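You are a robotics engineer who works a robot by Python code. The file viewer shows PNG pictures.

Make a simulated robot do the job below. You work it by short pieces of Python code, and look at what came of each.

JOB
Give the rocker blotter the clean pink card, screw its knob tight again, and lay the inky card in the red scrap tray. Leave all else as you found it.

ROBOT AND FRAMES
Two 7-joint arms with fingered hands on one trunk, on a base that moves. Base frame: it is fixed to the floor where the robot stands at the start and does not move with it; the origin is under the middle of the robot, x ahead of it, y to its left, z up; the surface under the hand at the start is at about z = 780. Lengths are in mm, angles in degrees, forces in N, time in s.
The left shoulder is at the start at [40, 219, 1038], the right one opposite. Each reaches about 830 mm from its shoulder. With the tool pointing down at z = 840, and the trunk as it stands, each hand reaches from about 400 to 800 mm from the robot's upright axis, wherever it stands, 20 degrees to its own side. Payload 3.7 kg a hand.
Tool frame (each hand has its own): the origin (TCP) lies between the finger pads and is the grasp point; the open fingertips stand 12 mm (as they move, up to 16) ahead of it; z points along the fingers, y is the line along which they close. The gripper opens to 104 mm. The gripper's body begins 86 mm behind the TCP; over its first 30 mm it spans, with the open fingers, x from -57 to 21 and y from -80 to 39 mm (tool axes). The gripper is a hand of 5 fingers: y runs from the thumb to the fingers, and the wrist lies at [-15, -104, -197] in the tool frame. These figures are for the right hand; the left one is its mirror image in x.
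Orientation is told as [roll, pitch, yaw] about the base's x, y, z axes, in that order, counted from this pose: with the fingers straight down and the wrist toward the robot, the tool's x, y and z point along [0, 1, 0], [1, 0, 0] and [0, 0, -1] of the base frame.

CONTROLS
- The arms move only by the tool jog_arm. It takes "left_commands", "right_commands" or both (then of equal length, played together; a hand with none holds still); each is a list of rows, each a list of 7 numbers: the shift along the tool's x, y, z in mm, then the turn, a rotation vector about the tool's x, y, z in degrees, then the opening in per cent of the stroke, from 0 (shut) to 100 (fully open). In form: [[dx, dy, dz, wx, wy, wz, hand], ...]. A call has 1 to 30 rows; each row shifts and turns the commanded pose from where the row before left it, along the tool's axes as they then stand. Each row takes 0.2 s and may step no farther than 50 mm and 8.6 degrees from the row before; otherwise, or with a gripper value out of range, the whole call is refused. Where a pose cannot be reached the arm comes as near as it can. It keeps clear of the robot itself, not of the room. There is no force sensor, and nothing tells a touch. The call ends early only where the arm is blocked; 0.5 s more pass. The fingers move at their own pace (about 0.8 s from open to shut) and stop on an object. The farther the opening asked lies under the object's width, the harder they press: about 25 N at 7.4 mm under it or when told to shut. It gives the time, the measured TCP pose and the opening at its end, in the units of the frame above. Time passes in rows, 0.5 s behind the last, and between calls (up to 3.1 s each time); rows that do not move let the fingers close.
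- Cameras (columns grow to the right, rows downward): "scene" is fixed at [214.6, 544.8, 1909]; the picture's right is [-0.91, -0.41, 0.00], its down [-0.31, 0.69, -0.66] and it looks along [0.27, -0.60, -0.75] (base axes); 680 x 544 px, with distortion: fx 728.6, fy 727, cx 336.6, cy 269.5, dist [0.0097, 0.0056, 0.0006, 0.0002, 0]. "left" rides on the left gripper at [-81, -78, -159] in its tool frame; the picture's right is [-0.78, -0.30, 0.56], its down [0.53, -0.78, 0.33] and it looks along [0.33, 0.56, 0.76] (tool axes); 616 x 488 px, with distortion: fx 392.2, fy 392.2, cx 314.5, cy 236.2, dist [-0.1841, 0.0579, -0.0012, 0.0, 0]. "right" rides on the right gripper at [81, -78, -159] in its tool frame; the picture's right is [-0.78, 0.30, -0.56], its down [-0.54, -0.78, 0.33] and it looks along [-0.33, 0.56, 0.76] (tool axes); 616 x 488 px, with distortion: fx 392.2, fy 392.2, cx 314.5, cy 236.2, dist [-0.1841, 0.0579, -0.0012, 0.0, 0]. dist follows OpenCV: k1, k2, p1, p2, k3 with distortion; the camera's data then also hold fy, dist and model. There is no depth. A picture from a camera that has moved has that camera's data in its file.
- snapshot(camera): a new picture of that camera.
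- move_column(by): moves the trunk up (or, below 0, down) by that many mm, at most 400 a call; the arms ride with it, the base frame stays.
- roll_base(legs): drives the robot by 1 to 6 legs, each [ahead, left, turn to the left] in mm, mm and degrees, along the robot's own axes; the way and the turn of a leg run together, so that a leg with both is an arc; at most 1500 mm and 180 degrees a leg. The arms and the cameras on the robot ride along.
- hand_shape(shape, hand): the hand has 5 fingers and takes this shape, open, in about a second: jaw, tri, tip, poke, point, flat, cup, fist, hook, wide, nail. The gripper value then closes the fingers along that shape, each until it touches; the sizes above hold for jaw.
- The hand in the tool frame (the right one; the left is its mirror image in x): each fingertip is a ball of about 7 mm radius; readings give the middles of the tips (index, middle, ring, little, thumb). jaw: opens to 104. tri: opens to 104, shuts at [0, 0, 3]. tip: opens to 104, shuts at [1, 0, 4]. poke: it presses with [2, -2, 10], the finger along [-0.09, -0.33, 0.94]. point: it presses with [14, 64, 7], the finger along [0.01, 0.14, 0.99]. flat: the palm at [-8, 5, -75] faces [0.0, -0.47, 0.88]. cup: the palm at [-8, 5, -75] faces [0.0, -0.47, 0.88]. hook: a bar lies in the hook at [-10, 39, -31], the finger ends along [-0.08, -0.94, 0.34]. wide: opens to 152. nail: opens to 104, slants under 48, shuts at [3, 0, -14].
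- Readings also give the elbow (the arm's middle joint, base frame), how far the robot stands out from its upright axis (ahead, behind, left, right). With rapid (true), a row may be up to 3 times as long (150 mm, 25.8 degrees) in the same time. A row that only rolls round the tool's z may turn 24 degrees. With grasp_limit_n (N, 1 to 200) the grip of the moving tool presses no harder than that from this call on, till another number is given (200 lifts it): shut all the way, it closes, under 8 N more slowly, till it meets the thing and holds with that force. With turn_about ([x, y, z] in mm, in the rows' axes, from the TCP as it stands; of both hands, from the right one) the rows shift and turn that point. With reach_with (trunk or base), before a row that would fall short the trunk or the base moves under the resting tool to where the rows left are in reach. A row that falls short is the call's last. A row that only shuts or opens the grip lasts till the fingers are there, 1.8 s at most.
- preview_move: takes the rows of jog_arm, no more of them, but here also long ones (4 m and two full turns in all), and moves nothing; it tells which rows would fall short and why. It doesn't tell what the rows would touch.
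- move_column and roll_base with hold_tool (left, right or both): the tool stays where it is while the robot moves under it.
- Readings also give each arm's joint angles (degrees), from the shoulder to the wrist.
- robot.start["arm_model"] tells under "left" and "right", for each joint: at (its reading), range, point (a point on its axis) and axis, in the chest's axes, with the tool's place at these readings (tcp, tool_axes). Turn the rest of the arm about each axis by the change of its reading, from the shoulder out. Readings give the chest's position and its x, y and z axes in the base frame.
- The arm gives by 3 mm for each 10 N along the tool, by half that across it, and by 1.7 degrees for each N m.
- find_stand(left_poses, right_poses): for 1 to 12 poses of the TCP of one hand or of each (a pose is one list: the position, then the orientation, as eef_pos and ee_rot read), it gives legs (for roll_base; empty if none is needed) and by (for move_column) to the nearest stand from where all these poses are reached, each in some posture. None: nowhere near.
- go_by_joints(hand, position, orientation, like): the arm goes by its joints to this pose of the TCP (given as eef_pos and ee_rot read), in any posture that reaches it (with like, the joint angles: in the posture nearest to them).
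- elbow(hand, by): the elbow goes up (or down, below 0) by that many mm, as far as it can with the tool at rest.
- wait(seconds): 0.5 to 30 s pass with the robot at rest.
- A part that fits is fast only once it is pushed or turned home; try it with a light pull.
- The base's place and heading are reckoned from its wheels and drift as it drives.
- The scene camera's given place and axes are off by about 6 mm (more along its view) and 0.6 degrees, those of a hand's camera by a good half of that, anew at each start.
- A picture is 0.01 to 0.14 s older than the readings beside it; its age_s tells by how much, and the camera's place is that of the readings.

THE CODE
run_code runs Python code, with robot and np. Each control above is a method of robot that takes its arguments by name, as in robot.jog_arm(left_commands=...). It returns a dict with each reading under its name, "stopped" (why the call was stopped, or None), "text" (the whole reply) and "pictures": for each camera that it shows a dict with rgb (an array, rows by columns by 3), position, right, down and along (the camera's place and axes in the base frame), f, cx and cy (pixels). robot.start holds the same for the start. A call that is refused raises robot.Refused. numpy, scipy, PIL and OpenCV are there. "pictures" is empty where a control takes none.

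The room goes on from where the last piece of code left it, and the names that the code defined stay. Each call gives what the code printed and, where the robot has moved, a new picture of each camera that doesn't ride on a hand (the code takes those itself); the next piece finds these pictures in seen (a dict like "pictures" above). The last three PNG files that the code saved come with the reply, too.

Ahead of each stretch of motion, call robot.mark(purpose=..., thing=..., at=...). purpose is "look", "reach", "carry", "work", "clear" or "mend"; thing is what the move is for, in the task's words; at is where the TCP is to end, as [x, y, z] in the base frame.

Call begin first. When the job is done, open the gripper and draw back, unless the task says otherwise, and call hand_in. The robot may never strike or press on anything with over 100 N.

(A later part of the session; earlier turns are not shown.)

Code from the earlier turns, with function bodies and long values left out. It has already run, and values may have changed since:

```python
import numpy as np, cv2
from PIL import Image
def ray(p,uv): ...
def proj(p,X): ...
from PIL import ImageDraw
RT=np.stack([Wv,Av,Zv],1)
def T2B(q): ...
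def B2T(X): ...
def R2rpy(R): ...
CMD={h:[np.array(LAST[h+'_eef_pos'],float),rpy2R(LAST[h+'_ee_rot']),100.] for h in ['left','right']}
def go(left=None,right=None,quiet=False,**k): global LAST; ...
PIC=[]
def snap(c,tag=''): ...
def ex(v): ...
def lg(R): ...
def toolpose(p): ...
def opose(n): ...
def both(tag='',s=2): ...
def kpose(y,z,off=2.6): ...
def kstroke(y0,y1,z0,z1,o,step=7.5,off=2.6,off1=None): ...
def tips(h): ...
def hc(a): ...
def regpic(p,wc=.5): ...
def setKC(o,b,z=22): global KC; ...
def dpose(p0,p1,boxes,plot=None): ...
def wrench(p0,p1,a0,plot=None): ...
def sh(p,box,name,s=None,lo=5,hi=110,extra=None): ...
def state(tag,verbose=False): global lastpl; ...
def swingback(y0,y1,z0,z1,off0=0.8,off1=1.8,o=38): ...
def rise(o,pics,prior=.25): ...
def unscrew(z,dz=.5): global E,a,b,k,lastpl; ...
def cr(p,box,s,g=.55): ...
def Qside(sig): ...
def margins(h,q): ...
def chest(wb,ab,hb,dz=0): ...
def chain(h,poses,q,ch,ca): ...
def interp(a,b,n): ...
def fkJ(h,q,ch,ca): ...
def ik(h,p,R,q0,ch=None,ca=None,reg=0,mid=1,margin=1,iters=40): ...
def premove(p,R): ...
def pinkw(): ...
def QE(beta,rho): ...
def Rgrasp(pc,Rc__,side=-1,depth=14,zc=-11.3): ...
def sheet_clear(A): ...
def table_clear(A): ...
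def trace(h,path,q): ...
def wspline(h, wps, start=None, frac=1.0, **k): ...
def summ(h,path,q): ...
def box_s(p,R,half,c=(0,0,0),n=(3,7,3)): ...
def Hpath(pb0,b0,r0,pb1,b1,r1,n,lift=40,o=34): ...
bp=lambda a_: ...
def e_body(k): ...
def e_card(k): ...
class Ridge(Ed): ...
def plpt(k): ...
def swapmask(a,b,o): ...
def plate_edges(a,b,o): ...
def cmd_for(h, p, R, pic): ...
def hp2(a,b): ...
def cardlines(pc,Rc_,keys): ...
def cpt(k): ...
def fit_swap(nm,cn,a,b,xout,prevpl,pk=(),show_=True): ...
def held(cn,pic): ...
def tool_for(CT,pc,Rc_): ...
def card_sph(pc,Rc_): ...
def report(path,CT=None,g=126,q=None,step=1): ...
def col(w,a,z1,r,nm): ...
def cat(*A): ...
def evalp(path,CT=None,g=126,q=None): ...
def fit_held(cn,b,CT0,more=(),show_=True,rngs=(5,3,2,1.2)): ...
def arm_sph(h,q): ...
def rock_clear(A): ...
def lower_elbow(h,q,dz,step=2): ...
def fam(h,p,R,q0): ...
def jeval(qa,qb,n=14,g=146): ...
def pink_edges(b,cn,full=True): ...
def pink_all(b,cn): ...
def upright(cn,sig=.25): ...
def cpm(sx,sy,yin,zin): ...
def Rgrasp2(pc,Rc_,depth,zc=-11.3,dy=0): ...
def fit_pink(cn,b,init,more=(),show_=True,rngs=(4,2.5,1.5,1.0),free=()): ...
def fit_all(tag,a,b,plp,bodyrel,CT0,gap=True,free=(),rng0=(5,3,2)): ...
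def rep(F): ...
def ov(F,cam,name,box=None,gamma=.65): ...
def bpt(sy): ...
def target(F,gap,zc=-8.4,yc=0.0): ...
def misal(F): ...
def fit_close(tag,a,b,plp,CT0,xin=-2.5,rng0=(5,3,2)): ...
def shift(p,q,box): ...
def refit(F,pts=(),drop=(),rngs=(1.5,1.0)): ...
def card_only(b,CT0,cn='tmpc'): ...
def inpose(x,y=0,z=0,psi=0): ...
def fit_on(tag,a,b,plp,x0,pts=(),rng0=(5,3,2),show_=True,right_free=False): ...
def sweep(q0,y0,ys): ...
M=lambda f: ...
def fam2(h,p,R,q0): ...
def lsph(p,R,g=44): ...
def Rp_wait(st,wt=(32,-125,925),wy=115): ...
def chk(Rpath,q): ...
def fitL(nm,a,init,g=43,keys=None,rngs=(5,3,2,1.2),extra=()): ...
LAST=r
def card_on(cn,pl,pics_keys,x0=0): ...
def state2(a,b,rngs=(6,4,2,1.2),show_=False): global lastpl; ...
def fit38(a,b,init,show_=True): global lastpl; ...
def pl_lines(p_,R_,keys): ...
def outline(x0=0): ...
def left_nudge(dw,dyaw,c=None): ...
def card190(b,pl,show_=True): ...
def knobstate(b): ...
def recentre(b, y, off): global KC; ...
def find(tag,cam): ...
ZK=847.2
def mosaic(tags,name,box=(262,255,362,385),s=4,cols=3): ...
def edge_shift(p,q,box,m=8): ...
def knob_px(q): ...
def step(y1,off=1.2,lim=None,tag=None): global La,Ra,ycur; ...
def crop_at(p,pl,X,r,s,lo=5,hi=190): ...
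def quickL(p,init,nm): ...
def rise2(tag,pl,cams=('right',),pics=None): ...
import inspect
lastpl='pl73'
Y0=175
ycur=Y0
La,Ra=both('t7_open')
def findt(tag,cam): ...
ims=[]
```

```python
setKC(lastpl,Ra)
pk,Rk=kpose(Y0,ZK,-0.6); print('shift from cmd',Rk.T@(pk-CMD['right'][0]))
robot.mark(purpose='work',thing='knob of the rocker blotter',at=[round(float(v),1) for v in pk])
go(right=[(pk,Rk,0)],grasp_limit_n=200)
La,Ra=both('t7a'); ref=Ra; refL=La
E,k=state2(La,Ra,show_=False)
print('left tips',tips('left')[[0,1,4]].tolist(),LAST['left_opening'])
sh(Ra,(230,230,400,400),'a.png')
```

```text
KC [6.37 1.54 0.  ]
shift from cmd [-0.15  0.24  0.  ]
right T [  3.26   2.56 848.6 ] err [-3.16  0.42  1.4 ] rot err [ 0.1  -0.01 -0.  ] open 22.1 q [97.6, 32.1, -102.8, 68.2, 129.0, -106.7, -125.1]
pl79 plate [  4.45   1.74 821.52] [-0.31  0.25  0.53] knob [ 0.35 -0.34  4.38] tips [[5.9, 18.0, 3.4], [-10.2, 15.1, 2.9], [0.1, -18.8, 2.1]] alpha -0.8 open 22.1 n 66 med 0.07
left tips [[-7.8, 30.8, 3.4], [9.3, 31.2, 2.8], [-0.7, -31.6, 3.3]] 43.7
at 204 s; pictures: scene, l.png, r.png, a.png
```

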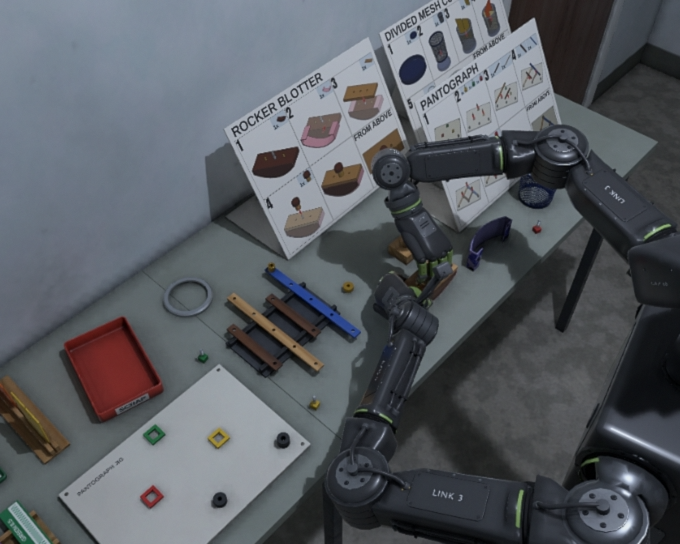

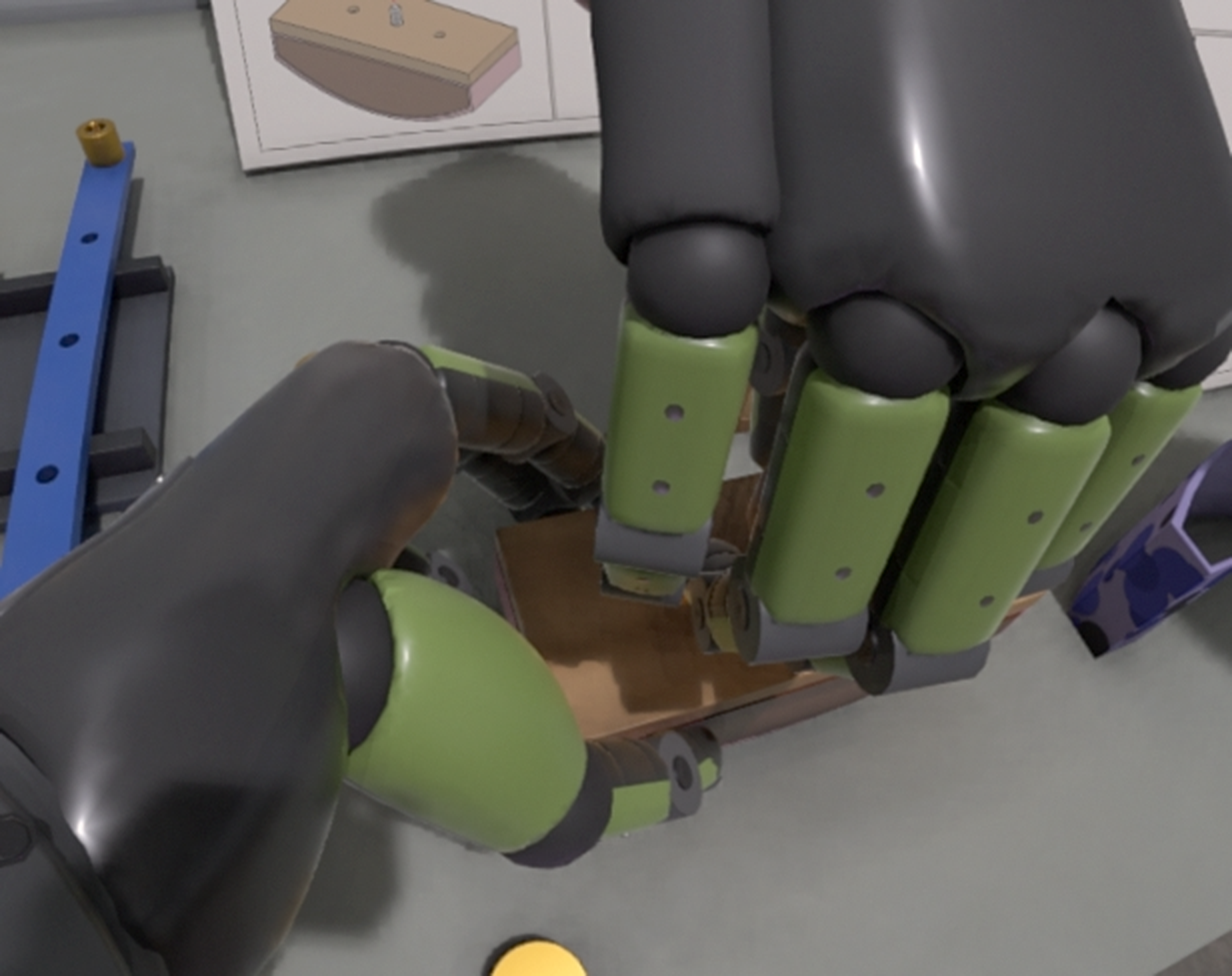

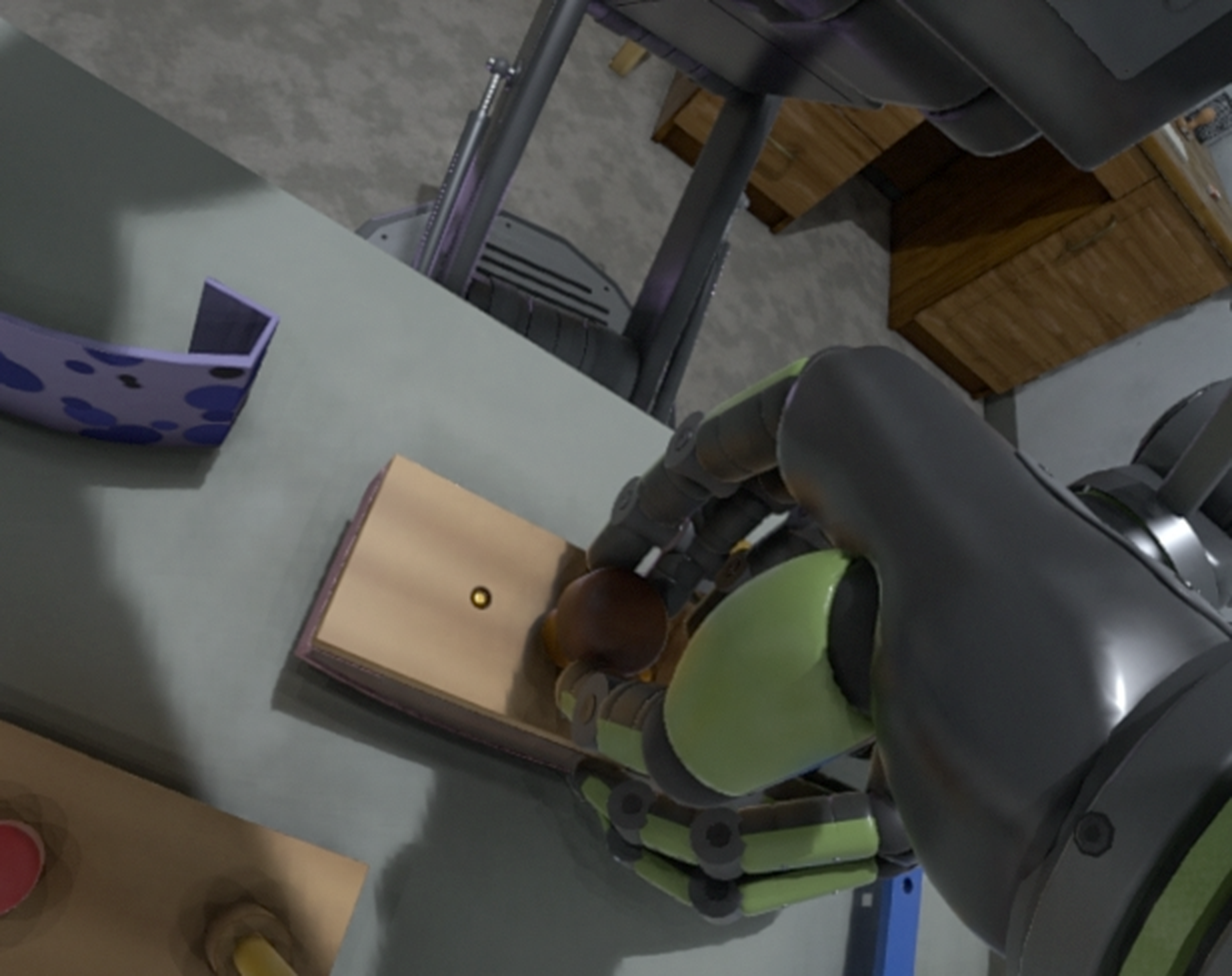

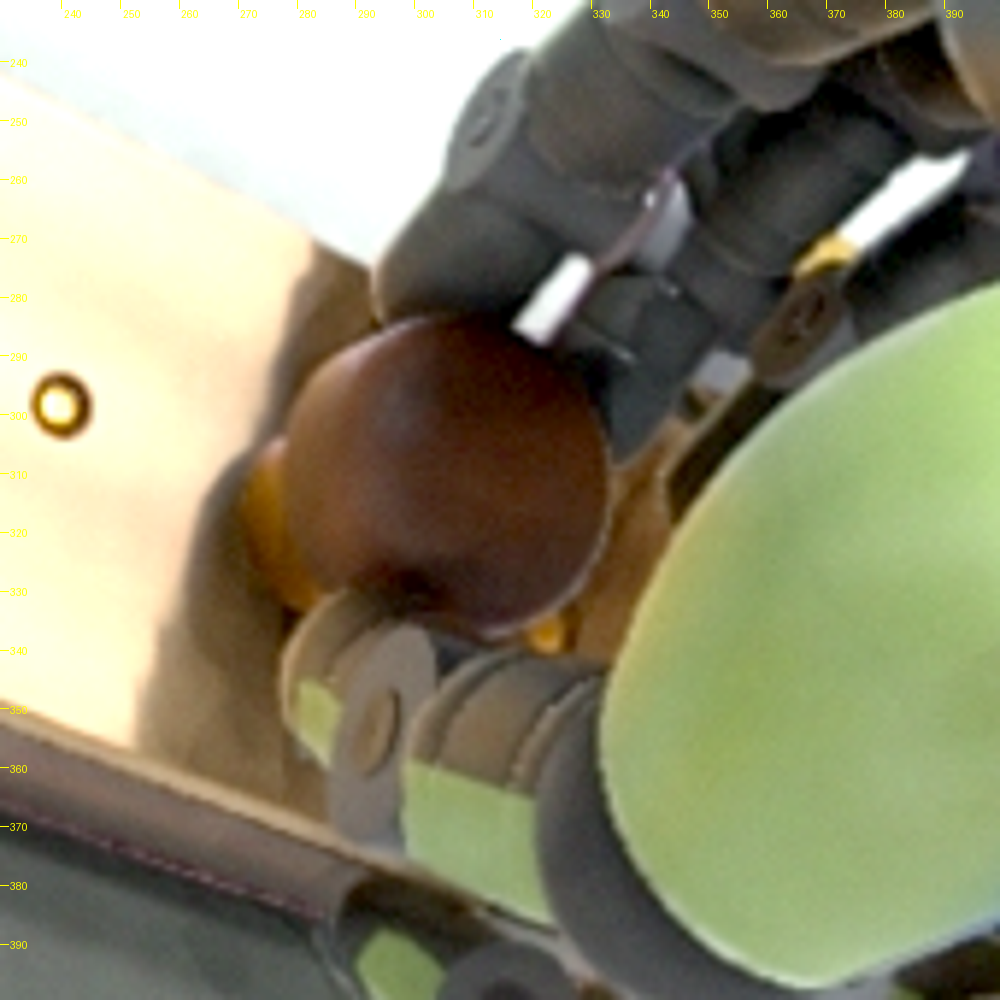

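```python
def step2(y1,off=-0.6,tag=None,fit=True):
    global ycur,La,Ra
    go(right=kstroke(ycur,y1,ZK,ZK,0,8.2,off),quiet=True); ycur=y1
    tag=tag or 't7_%d'%y1; La=snap('left',tag); Ra=snap('right',tag); regpic(La); regpic(Ra)
    th=edge_shift(ref,Ra,(280,338,322,378),12); kn=knob_px(Ra)
    print(tag,'thumb px',th,'knob px',kn,'tips',tips('right')[[0,1,4]].tolist(),'open',LAST['right_opening'],'| left',tips('left')[[0,1,4]].tolist(),'rot err',lg(CMD['right'][1].T@toolpose(Ra)[1]))
    if fit: state2(La,Ra)
    return th,kn
pk,Rk=kpose(159,ZK,-0.6)
robot.mark(purpose='work',thing='knob of the rocker blotter',at=[round(float(v),1) for v in pk])
step2(159)
sh(Ra,(230,230,400,400),'a.png')
```

```text
t7_159 thumb px [ 6.3 -2.8] knob px [2. 0.] tips [[7.7, 15.7, 4.0], [-11.8, 15.0, 4.5], [-3.4, -17.3, 1.7]] open 16.6 | left [[-7.8, 30.8, 3.4], [9.3, 31.2, 2.8], [-0.6, -31.9, 3.3]] rot err [-0.41  0.09  0.  ]
pl80 plate [  5.21   1.64 822.72] [-0.69 -0.05 -0.39] knob [-0.53  0.48  4.54] tips [[7.7, 15.7, 4.0], [-11.8, 15.0, 4.5], [-3.4, -17.3, 1.7]] alpha -9.2 open 16.6 n 69 med 0.1
at 205 s; pictures: scene, a.png
```

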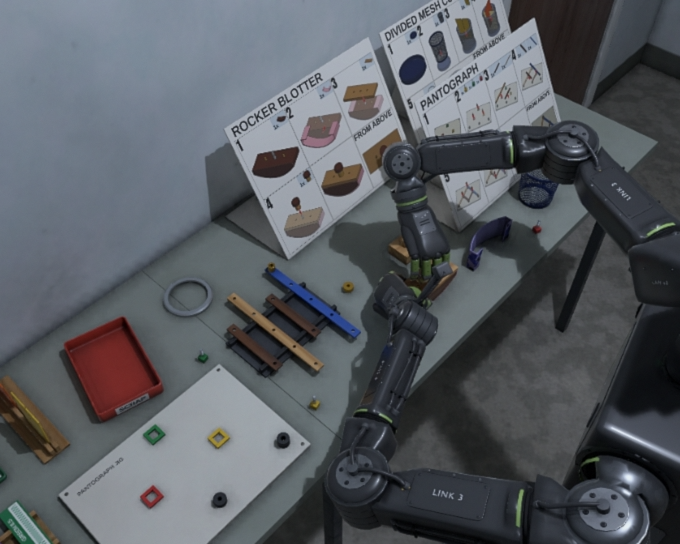

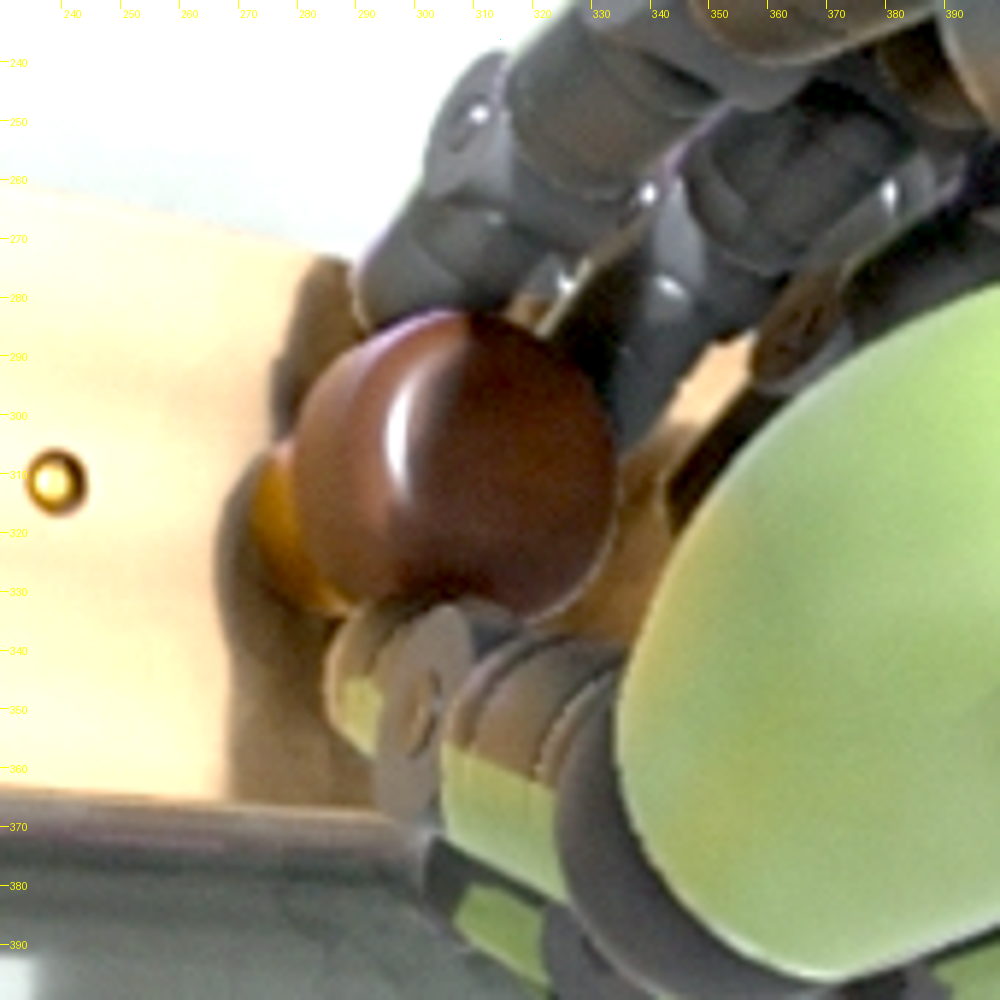

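```python
pk,Rk=kpose(147,ZK,-0.6)
robot.mark(purpose='work',thing='knob of the rocker blotter',at=[round(float(v),1) for v in pk])
step2(147)
sh(Ra,(230,230,400,400),'a.png')
```

```text
t7_147 thumb px [ 6.7 -2.7] knob px [ 1.5 -0.4] tips [[7.7, 15.7, 4.0], [-11.8, 15.0, 4.5], [-3.4, -17.3, 1.7]] open 16.0 | left [[-7.8, 30.8, 3.4], [9.3, 31.2, 2.8], [-0.6, -31.9, 3.3]] rot err [-0.31  0.1  -0.1 ]
pl81 plate [  4.11   2.15 822.91] [ 0.1  -0.33 -0.86] knob [0.15 0.34 3.57] tips [[7.7, 15.7, 4.0], [-11.8, 15.0, 4.5], [-3.4, -17.3, 1.7]] alpha -11.4 open 16.0 n 98 med 0.12
at 206 s; pictures: scene, a.png
```

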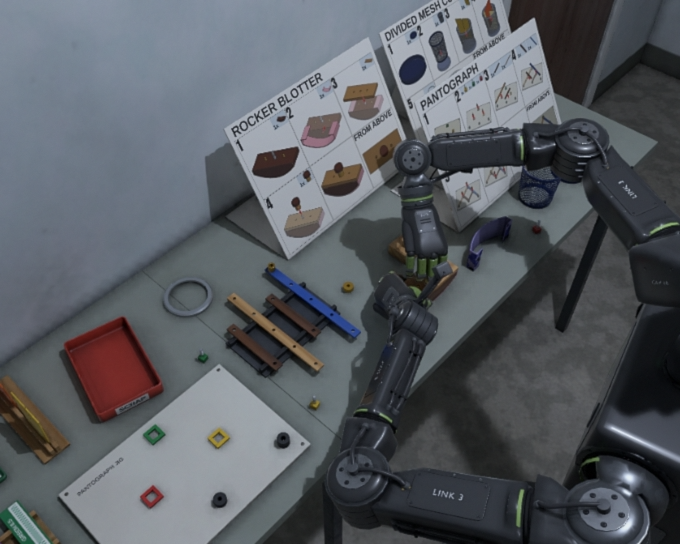

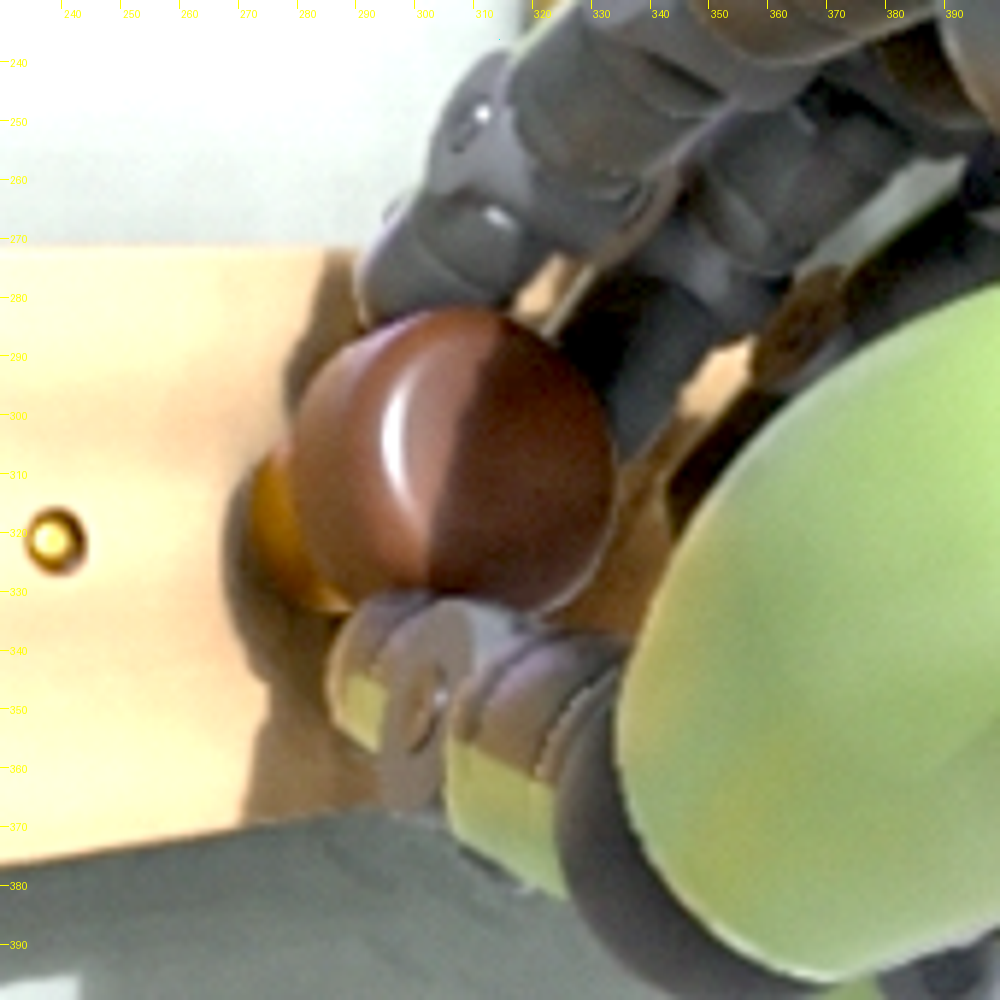

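```python
tags=['closed2','t30','c','y160','y168','y178','y188','y198','y50','y62','y70','y78','y84','y90','y98','y106','y120','y150','y206','t5a','t5_111','t5_103','t5_95','t6_79','t6_63','t6_50','t7a','t7_159','t7_147']
for tg in tags:
    p=findt(tg,'right'); rd=p['rd']
    T_=np.array(rd['right_fingertips'])
    er=lg(toolpose(p)[1]@p['cmd']['right'][1].T)
    pl=findt(tg,'left') if any(q.get('tag')==tg and q['cam']=='left' for q in PIC) else None
    el=lg(toolpose(pl)[1]@pl['cmd']['left'][1].T) if pl else None
    print(tg.ljust(8),'R err z %.2f'%er[2],'L err z',None if el is None else round(el[2],2),'tips',T_[[0,1,4]][:,:2].tolist(),'open',rd['right_opening'],'Ltips',np.array(rd['left_fingertips'])[[0,1,4]][:,:2].tolist())
for i in range(12):
    try:
        p_,R_=opose('q%d'%i); print('q%d'%i,B2T(p_),lg(RT.T@R_))
    except Exception as e: print(e)
```

```text
closed2  R err z 0.24 L err z -0.09 tips [[6.4, 18.9], [-10.7, 12.9], [-0.2, -18.8]] open 21.4 Ltips [[-6.4, 34.0], [11.3, 34.2], [-0.3, -29.8]]
t30      R err z 0.09 L err z -0.35 tips [[4.2, 8.0], [-10.1, 8.4], [-3.1, 1.6]] open 13.0 Ltips [[-6.8, 31.8], [9.5, 34.5], [3.0, -30.8]]
c        R err z 0.07 L err z 0.24 tips [[6.0, 19.8], [-10.9, 15.1], [-0.1, -17.2]] open 21.5 Ltips [[-7.0, 33.4], [9.5, 34.6], [-0.4, -29.0]]
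y160     R err z -0.12 L err z -0.33 tips [[6.2, 19.2], [-12.1, 14.3], [2.4, -16.1]] open 18.3 Ltips [[-7.0, 33.4], [9.5, 34.6], [0.3, -30.2]]
y168     R err z -0.33 L err z -0.22 tips [[6.4, 19.8], [-11.0, 13.0], [4.3, -15.2]] open 18.3 Ltips [[-7.0, 33.4], [10.2, 33.4], [-0.3, -30.0]]
y178     R err z -0.38 L err z -0.18 tips [[6.4, 19.8], [-11.0, 13.0], [3.3, -15.0]] open 17.4 Ltips [[-7.0, 33.4], [10.2, 33.4], [-0.3, -30.0]]
y188     R err z -0.32 L err z -0.17 tips [[6.8, 18.8], [-10.6, 14.0], [-0.5, -15.4]] open 17.0 Ltips [[-7.0, 33.4], [10.0, 32.8], [-0.3, -30.0]]
y198     R err z 0.17 L err z 0.56 tips [[6.3, 7.3], [-9.8, 13.1], [-5.9, 7.6]] open 8.0 Ltips [[-6.2, 36.2], [11.3, 33.6], [-4.8, -26.6]]
y50      R err z 0.20 L err z 0.03 tips [[5.8, 17.4], [-11.6, 16.1], [2.9, -16.7]] open 18.6 Ltips [[-6.1, 33.1], [10.5, 32.5], [-0.7, -30.3]]
y62      R err z 0.21 L err z 0.11 tips [[6.2, 15.1], [-11.5, 16.6], [2.8, -16.3]] open 17.9 Ltips [[-6.1, 33.1], [10.5, 32.5], [-2.4, -30.3]]
y70      R err z 0.09 L err z 0.07 tips [[6.3, 16.5], [-11.8, 13.8], [2.0, -18.8]] open 18.4 Ltips [[-6.1, 33.1], [10.5, 32.5], [0.0, -30.4]]
y78      R err z 0.15 L err z 0.12 tips [[5.2, 16.8], [-10.2, 12.8], [3.9, -17.4]] open 17.3 Ltips [[-6.1, 33.1], [10.5, 32.5], [0.0, -30.4]]
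y84      R err z -0.15 L err z 0.16 tips [[5.2, 16.8], [-10.8, 13.8], [3.4, -17.5]] open 17.5 Ltips [[-6.1, 33.1], [10.5, 32.5], [0.0, -30.4]]
y90      R err z 0.15 L err z 0.18 tips [[5.2, 16.8], [-12.3, 13.7], [-0.7, -16.7]] open 16.5 Ltips [[-6.1, 33.1], [10.5, 32.5], [0.0, -30.4]]
y98      R err z 0.29 L err z 0.11 tips [[4.3, 15.6], [-11.8, 15.3], [-2.7, -18.7]] open 16.4 Ltips [[-6.1, 33.1], [10.5, 32.5], [0.0, -30.4]]
y106     R err z 0.04 L err z 0.08 tips [[7.0, 14.8], [-10.7, 13.8], [-2.7, -18.7]] open 17.5 Ltips [[-6.1, 33.1], [10.5, 32.5], [0.0, -30.4]]
y120     R err z 0.27 L err z -0.04 tips [[7.4, 16.3], [-10.7, 13.8], [-1.0, -20.3]] open 18.6 Ltips [[-6.1, 33.1], [10.5, 32.5], [-0.8, -30.4]]
y150     R err z -0.00 L err z -0.09 tips [[6.4, 16.2], [-10.7, 13.8], [-0.9, -19.6]] open 18.7 Ltips [[-6.1, 33.1], [10.2, 33.2], [-0.8, -30.4]]
y206     R err z 0.21 L err z 0.01 tips [[7.5, 16.3], [-11.3, 14.9], [-0.1, -20.3]] open 20.5 Ltips [[-6.1, 33.1], [10.2, 33.2], [-0.8, -30.4]]
t5a      R err z 0.13 L err z -0.21 tips [[5.7, 16.0], [-10.2, 17.0], [0.0, -17.3]] open 20.1 Ltips [[-9.2, 31.1], [8.7, 31.3], [0.7, -32.3]]
t5_111   R err z 0.02 L err z -0.16 tips [[5.7, 16.0], [-10.2, 17.0], [-1.9, -19.7]] open 20.3 Ltips [[-9.2, 31.1], [8.7, 31.3], [0.7, -32.3]]
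t5_103   R err z 0.34 L err z -0.22 tips [[7.3, 16.1], [-10.2, 17.0], [-0.1, -19.0]] open 19.3 Ltips [[-9.2, 31.1], [8.7, 31.3], [0.7, -32.3]]
t5_95    R err z 0.26 L err z -0.23 tips [[7.3, 16.1], [-10.2, 17.0], [-0.1, -19.0]] open 19.3 Ltips [[-9.2, 31.1], [8.7, 31.3], [0.7, -32.3]]
t6_79    R err z 0.06 L err z -0.22 tips [[6.0, 15.7], [-10.2, 17.0], [0.9, -17.9]] open 20.2 Ltips [[-9.2, 31.1], [8.7, 31.3], [-1.0, -32.7]]
t6_63    R err z -0.03 L err z -0.22 tips [[6.0, 15.7], [-10.2, 17.0], [-0.3, -18.1]] open 20.1 Ltips [[-9.2, 31.1], [8.7, 31.3], [-1.0, -32.7]]
t6_50    R err z 0.19 L err z -0.23 tips [[5.9, 13.9], [-11.7, 17.5], [2.9, -16.9]] open 19.6 Ltips [[-9.1, 32.5], [8.7, 31.3], [-1.7, -32.1]]
t7a      R err z 0.00 L err z -0.17 tips [[5.9, 18.0], [-10.2, 15.1], [0.1, -18.8]] open 22.1 Ltips [[-7.8, 30.8], [9.3, 31.2], [-0.7, -31.6]]
t7_159   R err z 0.00 L err z -0.26 tips [[7.7, 15.7], [-11.8, 15.0], [-3.4, -17.3]] open 16.6 Ltips [[-7.8, 30.8], [9.3, 31.2], [-0.6, -31.9]]
t7_147   R err z 0.07 L err z -0.23 tips [[7.7, 15.7], [-11.8, 15.0], [-3.4, -17.3]] open 16.0 Ltips [[-7.8, 30.8], [9.3, 31.2], [-0.6, -31.9]]
q0 [  4.45   0.84 823.17] [ 0.06 -0.38 -1.28]
q1 [  4.77   0.3  822.86] [ 1.26 -0.32 -1.27]
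q2 [  5.95  -0.32 823.75] [0.91 0.79 0.97]
q3 [  4.95  -0.26 822.58] [ 1.82 -0.5  -0.12]
q4 [  4.48  -0.31 823.56] [ 1.48 -0.3  -0.44]
q5 [  2.4    0.64 825.55] [ 1.84  1.49 -2.24]
q6 [  3.73   1.22 822.82] [-0.  -0.6  0.7]
q7 [  1.86   1.45 824.03] [ 0.43  0.71 -0.56]
q8 [  4.17   1.53 822.71] [ 0.77 -0.43 -0.69]
q9 [  3.4    1.65 824.03] [ 0.55  1.1  -1.82]
q10 [  5.44   1.16 822.8 ] [ 0.16  0.14 -0.27]
q11 [  5.26   1.08 822.78] [-0.    0.14 -0.44]
at 206 s; pictures: none, as the robot has not moved
```

```python
print([n for n in ('ray','proj','unproj','pix2ray','hit','plane','onplane') if n in globals()])
ims=[]
for tg in ['c','y168','y188','t7_open','t7a','t7_147']:
    p=findt(tg,'left'); g=(255*(p['rgb']/255.)**.7).astype(np.uint8); im=Image.fromarray(g); d=ImageDraw.Draw(im); d.text((4,4),tg,fill=(255,0,0)); ims.append(np.array(im))
Image.fromarray(np.vstack([np.hstack(ims[:3]),np.hstack(ims[3:])])).save('a.png')
```

```text
['ray', 'proj']
at 206 s; pictures: a.png
```

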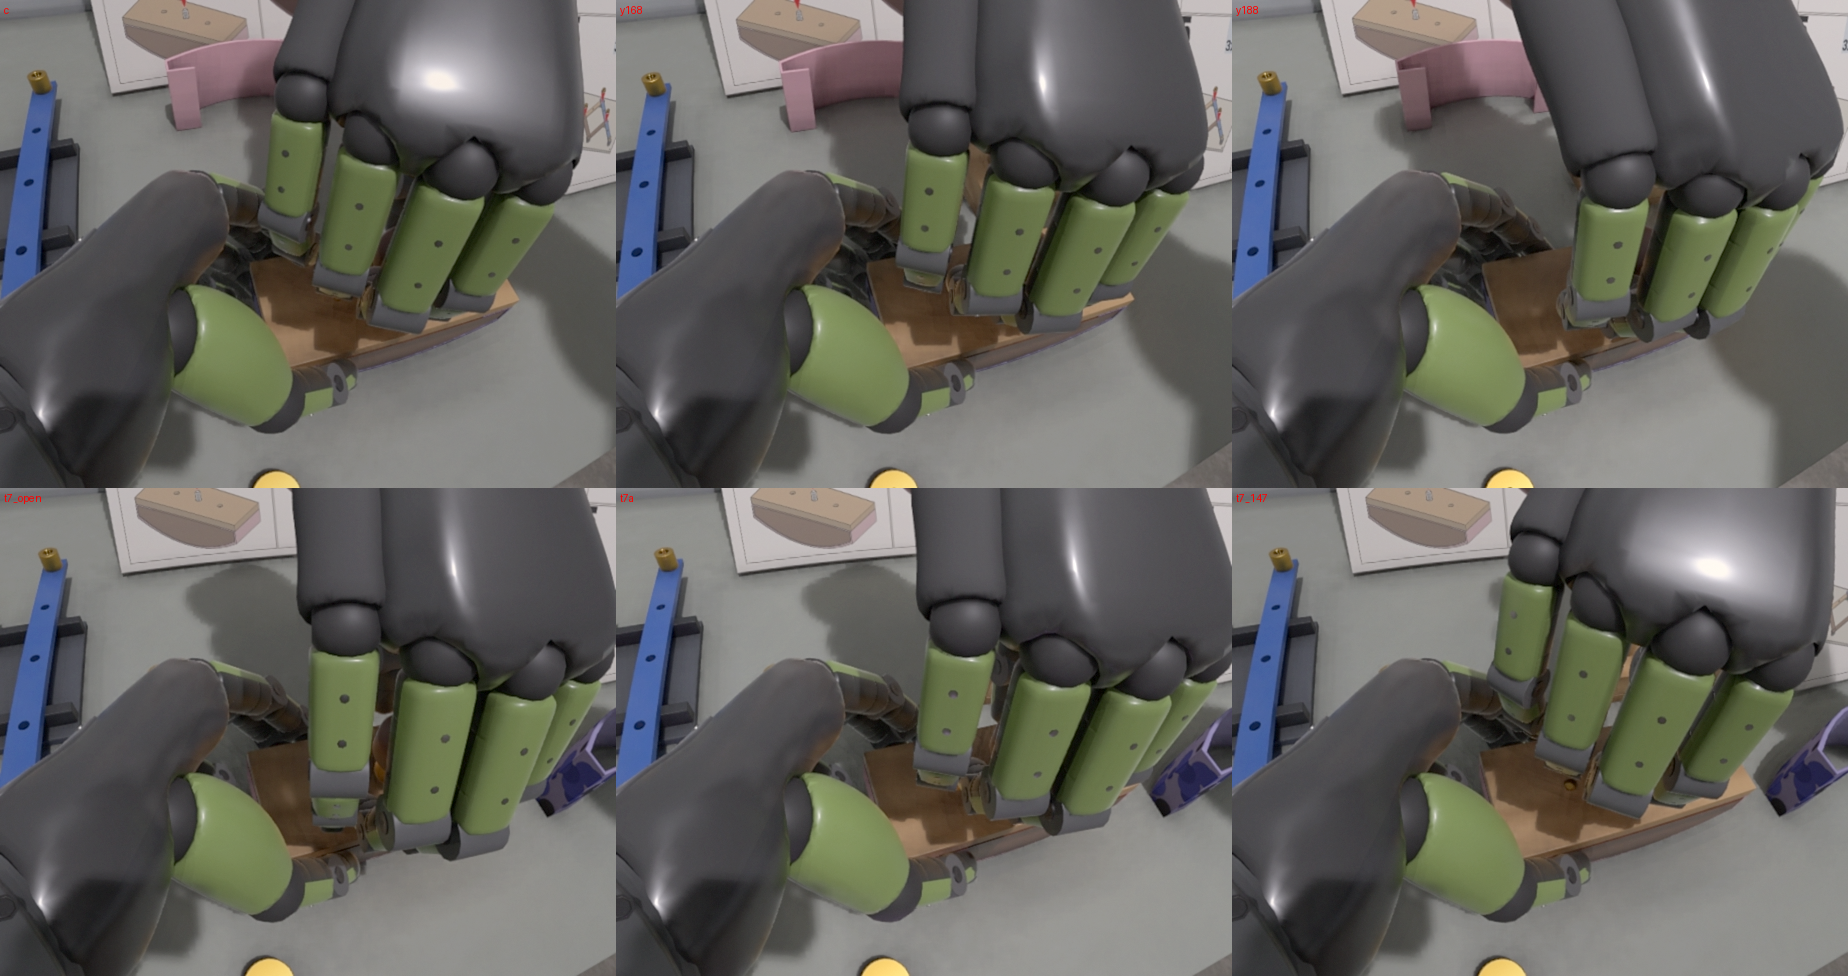

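```python
from scipy.optimize import least_squares as LS
def trk(p,q,box,m=7):
    x0,y0,x1,y1=box; A=np.log(p['rgb'].astype(np.float32).mean(2)+8); B=np.log(q['rgb'].astype(np.float32).mean(2)+8)
    B=cv2.copyMakeBorder(B,m,m,m,m,cv2.BORDER_REPLICATE)
    w=np.eye(2,3,dtype=np.float32); w[0,2]=m; w[1,2]=m
    try:
        cc,w=cv2.findTransformECC(A[y0:y1,x0:x1],B[y0:y1+2*m,x0:x1+2*m],w,cv2.MOTION_TRANSLATION,(3,100,1e-6),None,3)
    except Exception: return np.array([np.nan]*2),0
    return w[:,2]-m,cc
def cammove(p,q,patches,c):
    X=[];D=[]
    for box,z in patches:
        uv=[(box[0]+box[2])/2,(box[1]+box[3])/2]; o,v=ray(p,uv); d,cc=trk(p,q,box)
        if cc>.97: X.append(o+v*(z-o[2])/v[2]); D.append(d)
    X=np.array(X);D=np.array(D); u0=proj(p,X)
    def f(x): return np.r_[(proj(p,c+(X-c-x[:3])@ex(x[3:]))-u0-D).ravel()/.08,x[:3]/2,x[3:]/.5]
    s=LS(f,np.zeros(6)); sd=np.sqrt(np.diag(np.linalg.inv(s.jac.T@s.jac)))
    return RT.T@s.x[:3],RT.T@s.x[3:],sd[5],len(X),np.abs(s.fun[:-6]).mean()*.08
c0=T2B([5,1,822])
PA=[((25,66,55,100),808),((22,120,50,142),804),((12,170,44,194),804),((5,238,36,262),804),((100,75,135,100),782),((120,5,165,50),830),((248,464,303,484),793),((60,135,88,160),790),((163,52,200,80),833)]
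PB=[((35,55,66,88),808),((30,108,60,130),804),((20,158,50,182),804),((8,226,38,250),804),((110,68,140,94),782),((130,3,175,48),830),((215,10,270,60),820),((240,464,298,484),793),((68,122,95,148),790),((535,305,570,335),785)]
for r0,seq,P in (('H closed',['c','y160','y168','y178','y188'],PA),('y62',['y70','y78','y84','y90','y98','y106','y120','y150'],PA),('t7_open',['t7a','t7_159','t7_147'],PB)):
    p=findt(r0,'left')
    for tg in seq:
        q=findt(tg,'left'); t,w,sd,n,e=cammove(p,q,P,c0)
        d1,c1=trk(p,q,(243,258,262,290)); d2,c2=trk(p,q,(292,352,335,374))
        print(r0,tg.ljust(7),'t',t,'rot',w,'sd %.2f n %d e %.2f'%(sd,n,e),'| plate corner px',d1.round(2),round(c1,2),'edge',d2.round(2),round(c2,2))
```

```text
H closed c       t [ 0.31  0.27 -0.17] rot [0.02 0.05 0.04] sd 0.01 n 9 e 0.03 | plate corner px [1.11 1.12] 0.93 edge [22.64 -3.95] 0.71
H closed y160    t [-0.19  0.2   0.2 ] rot [ 0.06 -0.16 -0.52] sd 0.01 n 9 e 0.05 | plate corner px [1.37 1.63] 0.94 edge [22.5  -4.62] 0.83
H closed y168    t [-0.78  0.39  0.33] rot [ 0.02 -0.17 -0.41] sd 0.01 n 8 e 0.04 | plate corner px [1.91 1.71] 0.91 edge [20.72  2.28] 0.39
H closed y178    t [-0.77  0.31  0.34] rot [ 0.02 -0.12 -0.37] sd 0.01 n 8 e 0.03 | plate corner px [2.02 1.98] 0.89 edge [ 7.58 -4.25] 0.8
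H closed y188    t [-0.79  0.48  0.09] rot [ 0.   -0.03 -0.38] sd 0.01 n 8 e 0.03 | plate corner px [1.73 2.75] 0.91 edge [28.7  -4.99] 0.75
y62 y70     t [-0.15  0.35 -0.18] rot [-0.06  0.13 -0.09] sd 0.01 n 9 e 0.05 | plate corner px [-0.33 -0.77] 0.99 edge [-1.53  0.86] 0.99
y62 y78     t [-0.16  0.55 -0.45] rot [-0.02  0.1   0.02] sd 0.01 n 9 e 0.04 | plate corner px [-0.51 -0.36] 0.99 edge [-1.29  1.08] 0.99
y62 y84     t [-0.17  0.59 -0.39] rot [-0.01  0.11 -0.  ] sd 0.01 n 9 e 0.03 | plate corner px [-0.74 -0.16] 0.98 edge [-1.21  1.27] 0.99
y62 y90     t [ 0.09  0.57 -0.54] rot [0.03 0.14 0.02] sd 0.01 n 9 e 0.04 | plate corner px [-0.74 -0.19] 0.98 edge [-1.28  0.99] 0.99
y62 y98     t [ 0.22  0.68 -0.48] rot [-0.04  0.13 -0.02] sd 0.01 n 9 e 0.04 | plate corner px [-0.68 -0.17] 0.98 edge [-1.06  0.95] 0.99
y62 y106    t [ 0.24  0.42 -0.29] rot [-0.06  0.09 -0.06] sd 0.01 n 9 e 0.05 | plate corner px [-0.23 -0.18] 0.98 edge [-1.13  0.92] 0.99
y62 y120    t [-0.09  0.03  0.18] rot [-0.02  0.04 -0.13] sd 0.01 n 9 e 0.04 | plate corner px [0.43 0.6 ] 0.9 edge [-0.92  0.78] 0.99
y62 y150    t [-0.23 -0.06  0.19] rot [ 0.01  0.03 -0.19] sd 0.01 n 9 e 0.04 | plate corner px [-2.65 -1.7 ] 0.73 edge [-0.45  1.04] 0.97
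t7_open t7a     t [-0.03 -0.06 -0.17] rot [ 0.    0.02 -0.  ] sd 0.01 n 10 e 0.04 | plate corner px [0.14 0.67] 0.94 edge [nan nan] 0
t7_open t7_159  t [ 0.1   0.11 -0.16] rot [-0.01  0.05 -0.12] sd 0.01 n 10 e 0.03 | plate corner px [-0.06  0.22] 0.93 edge [nan nan] 0
t7_open t7_147  t [-0.06 -0.03 -0.14] rot [ 0.01  0.06 -0.18] sd 0.01 n 10 e 0.03 | plate corner px [-1.14 -3.74] 0.59 edge [29.3  -8.05] 0.85
at 206 s; pictures: none, as the robot has not moved
```

```python
def twist(tg,r0='t7_open'):
    t,w,sd,n,e=cammove(findt(r0,'left'),findt(tg,'left'),PB,c0); print('   left hand moved',t,'rot',w,'n',n,'e %.2f'%e); return w[2]
pk,Rk=kpose(131,ZK,-0.6)
robot.mark(purpose='work',thing='knob of the rocker blotter',at=[round(float(v),1) for v in pk])
step2(131); twist('t7_131')
sh(Ra,(230,230,400,400),'a.png')
print('plate px',trk(findt('t7_147','left'),La,(495,283,525,318)),trk(findt('t7_147','left'),La,(243,258,262,290)))
```

```text
t7_131 thumb px [ 6.  -2.8] knob px [ 0.6 -0.6] tips [[7.7, 15.7, 4.0], [-11.8, 15.0, 4.5], [-3.4, -17.3, 1.7]] open 16.0 | left [[-7.8, 30.8, 3.4], [8.7, 31.4, 3.9], [-0.6, -31.9, 3.3]] rot err [-0.35  0.15 -0.2 ]
pl82 plate [  3.78   1.08 822.43] [ 0.51 -0.67 -1.66] knob [0.64 0.51 3.8 ] tips [[7.7, 15.7, 4.0], [-11.8, 15.0, 4.5], [-3.4, -17.3, 1.7]] alpha -12.8 open 16.0 n 96 med 0.07
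   left hand moved [ 0.01 -0.34 -0.01] rot [ 0.05  0.07 -0.26] n 10 e 0.03
plate px (array([-0.04,  1.79], dtype=float32), 0.9181674222710479) (array([3.38, 5.07], dtype=float32), 0.793838367419985)
at 207 s; pictures: scene, a.png
```

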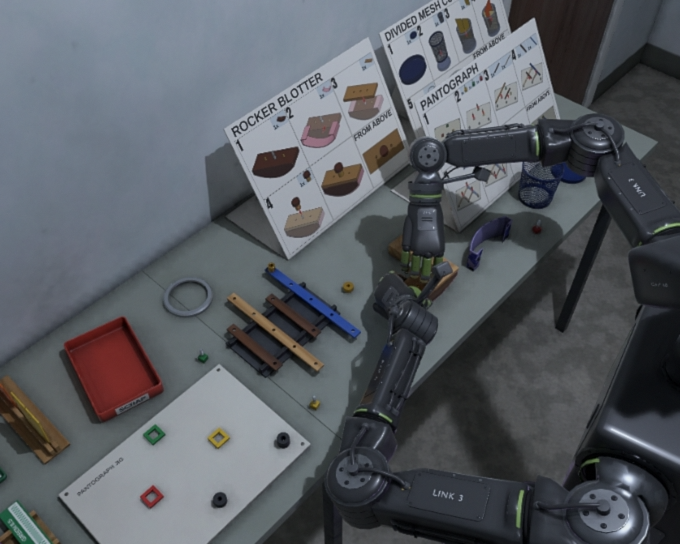

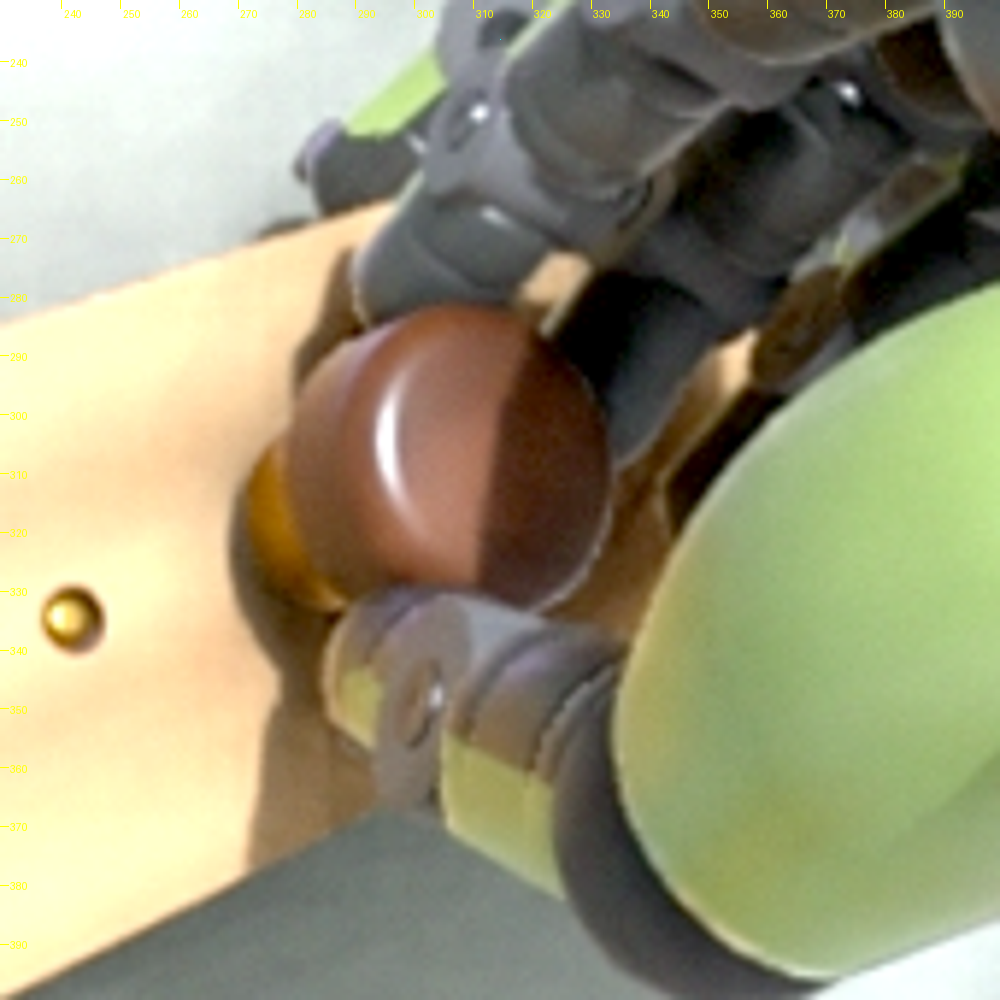

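```python
pk,Rk=kpose(115,ZK,-0.6)
robot.mark(purpose='work',thing='knob of the rocker blotter',at=[round(float(v),1) for v in pk])
step2(115); twist('t7_115')
sh(Ra,(230,230,400,400),'a.png')
for tg in ('t7_159','t7_147','t7_131'): print(tg,'plate px',trk(findt('t7_115','left'),findt(tg,'left'),(500,290,525,318)))
sh(La,(230,200,560,400),'b.png',hi=200)
```

```text
t7_115 thumb px [ 2.2 -4.7] knob px [-4.1 -3.2] tips [[6.7, 17.1, 3.2], [-11.6, 13.0, 2.4], [-1.3, -16.8, 2.0]] open 15.9 | left [[-7.8, 30.8, 3.4], [7.9, 30.7, 4.0], [0.4, -32.1, 3.3]] rot err [-0.32  0.04 -0.48]
pl83 plate [  3.03   1.56 822.19] [ 0.08 -0.96 -2.79] knob [3.19 0.58 4.68] tips [[6.7, 17.1, 3.2], [-11.6, 13.0, 2.4], [-1.3, -16.8, 2.0]] alpha -14.5 open 15.9 n 110 med 0.08
   left hand moved [-0.46 -0.27  0.41] rot [-0.08  0.14 -0.46] n 10 e 0.04
t7_159 plate px (array([nan, nan]), 0)
t7_147 plate px (array([-0.71, -4.75], dtype=float32), 0.953923116421453)
t7_131 plate px (array([-0.58, -2.98], dtype=float32), 0.9846321121824403)
at 207 s; pictures: scene, a.png, b.png
```

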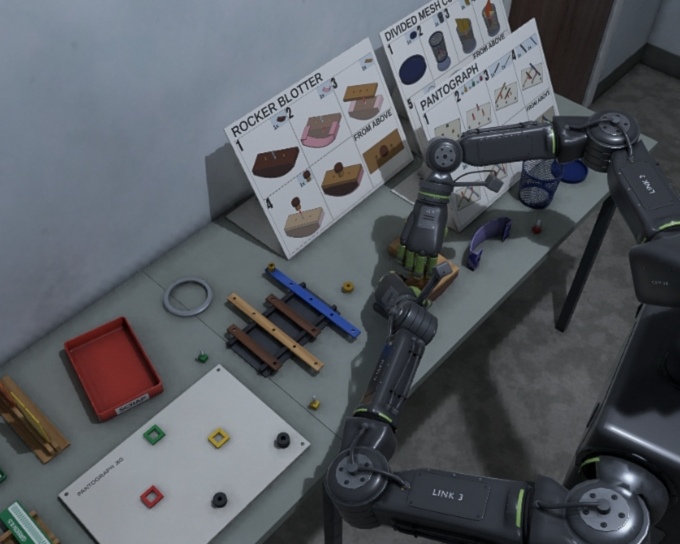

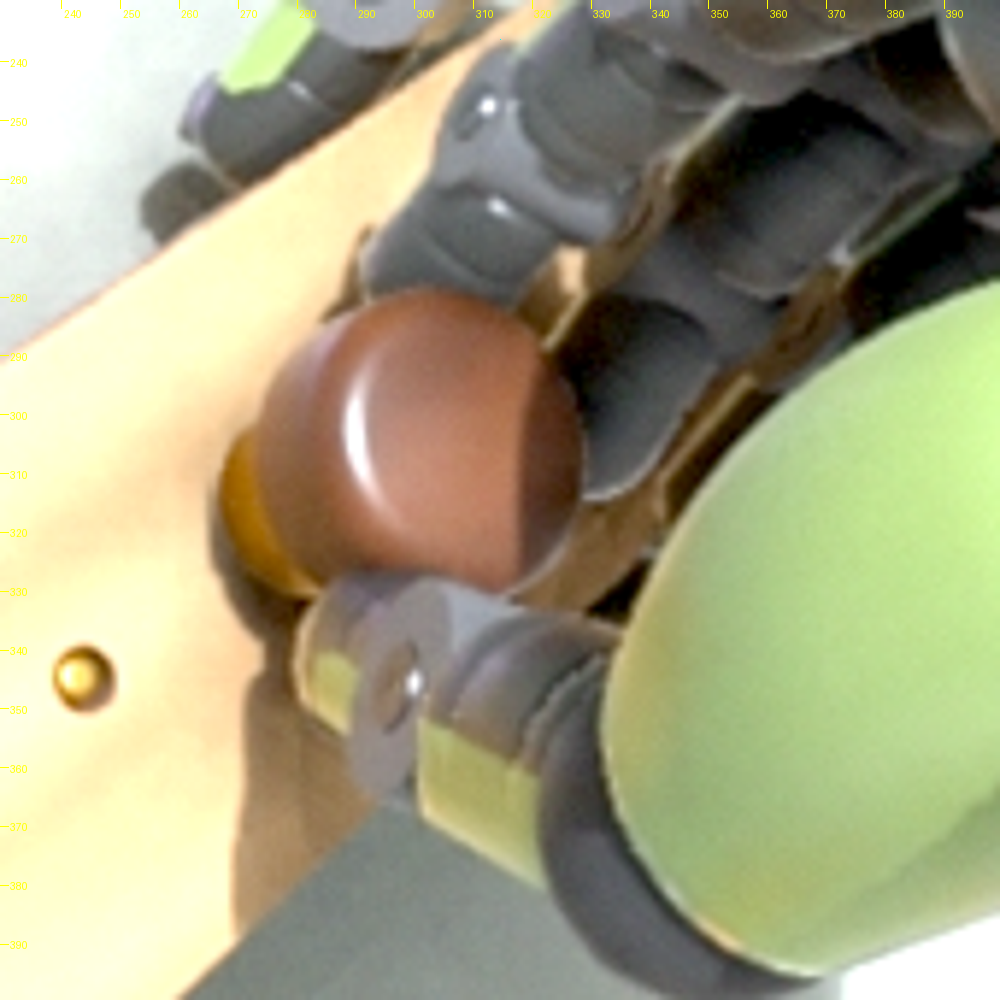

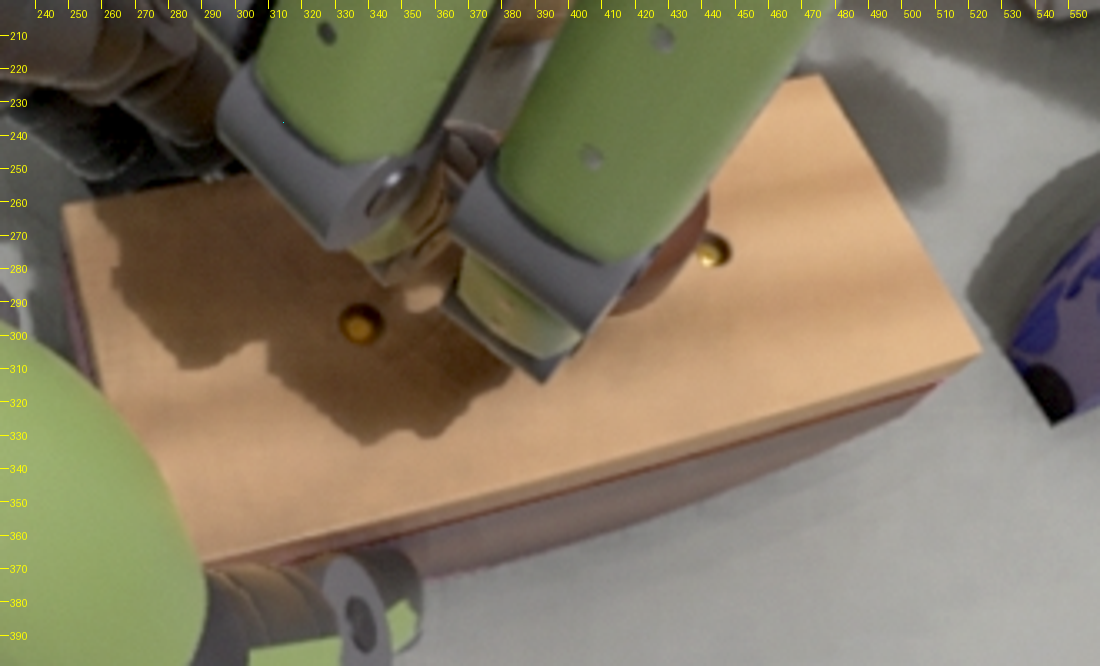

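```python
path=kstroke(ycur,103,ZK,ZK,0,6.1,-0.6,1.4)
robot.mark(purpose='work',thing='knob of the rocker blotter',at=[round(float(v),1) for v in path[-1][0]])
go(right=path,quiet=True); ycur=103
tag='t7_103'; La=snap('left',tag); Ra=snap('right',tag); regpic(La); regpic(Ra)
print(tag,'thumb px',edge_shift(ref,Ra,(280,338,322,378),12),'knob px',knob_px(Ra),'tips',tips('right')[[0,1,4]].tolist(),'open',LAST['right_opening'],'rot err',lg(CMD['right'][1].T@toolpose(Ra)[1]))
twist(tag)
print('plate px',trk(findt('t7_115','left'),La,(500,290,525,318)))
state2(La,Ra)
sh(Ra,(230,230,400,400),'a.png')
sh(La,(230,200,560,400),'b.png',hi=200)
```

```text
t7_103 thumb px [-12  12] knob px [ 3.3 -2.7] tips [[11.9, 17.1, 4.2], [-12.1, 9.7, 2.2], [2.8, -16.2, 1.5]] open 15.0 rot err [-0.13 -0.46  0.26]
   left hand moved [-3.15 -1.69  0.47] rot [-0.11 -0.18 -0.74] n 10 e 0.03
plate px (array([0.1 , 2.53], dtype=float32), 0.9657163463271285)
pl84 plate [  2.4    3.25 822.26] [-4.4   1.75 -5.27] knob [0.9  3.09 4.89] tips [[11.9, 17.1, 4.2], [-12.1, 9.7, 2.2], [2.8, -16.2, 1.5]] alpha 5.6 open 15.0 n 38 med 0.09
at 209 s; pictures: scene, a.png, b.png
```

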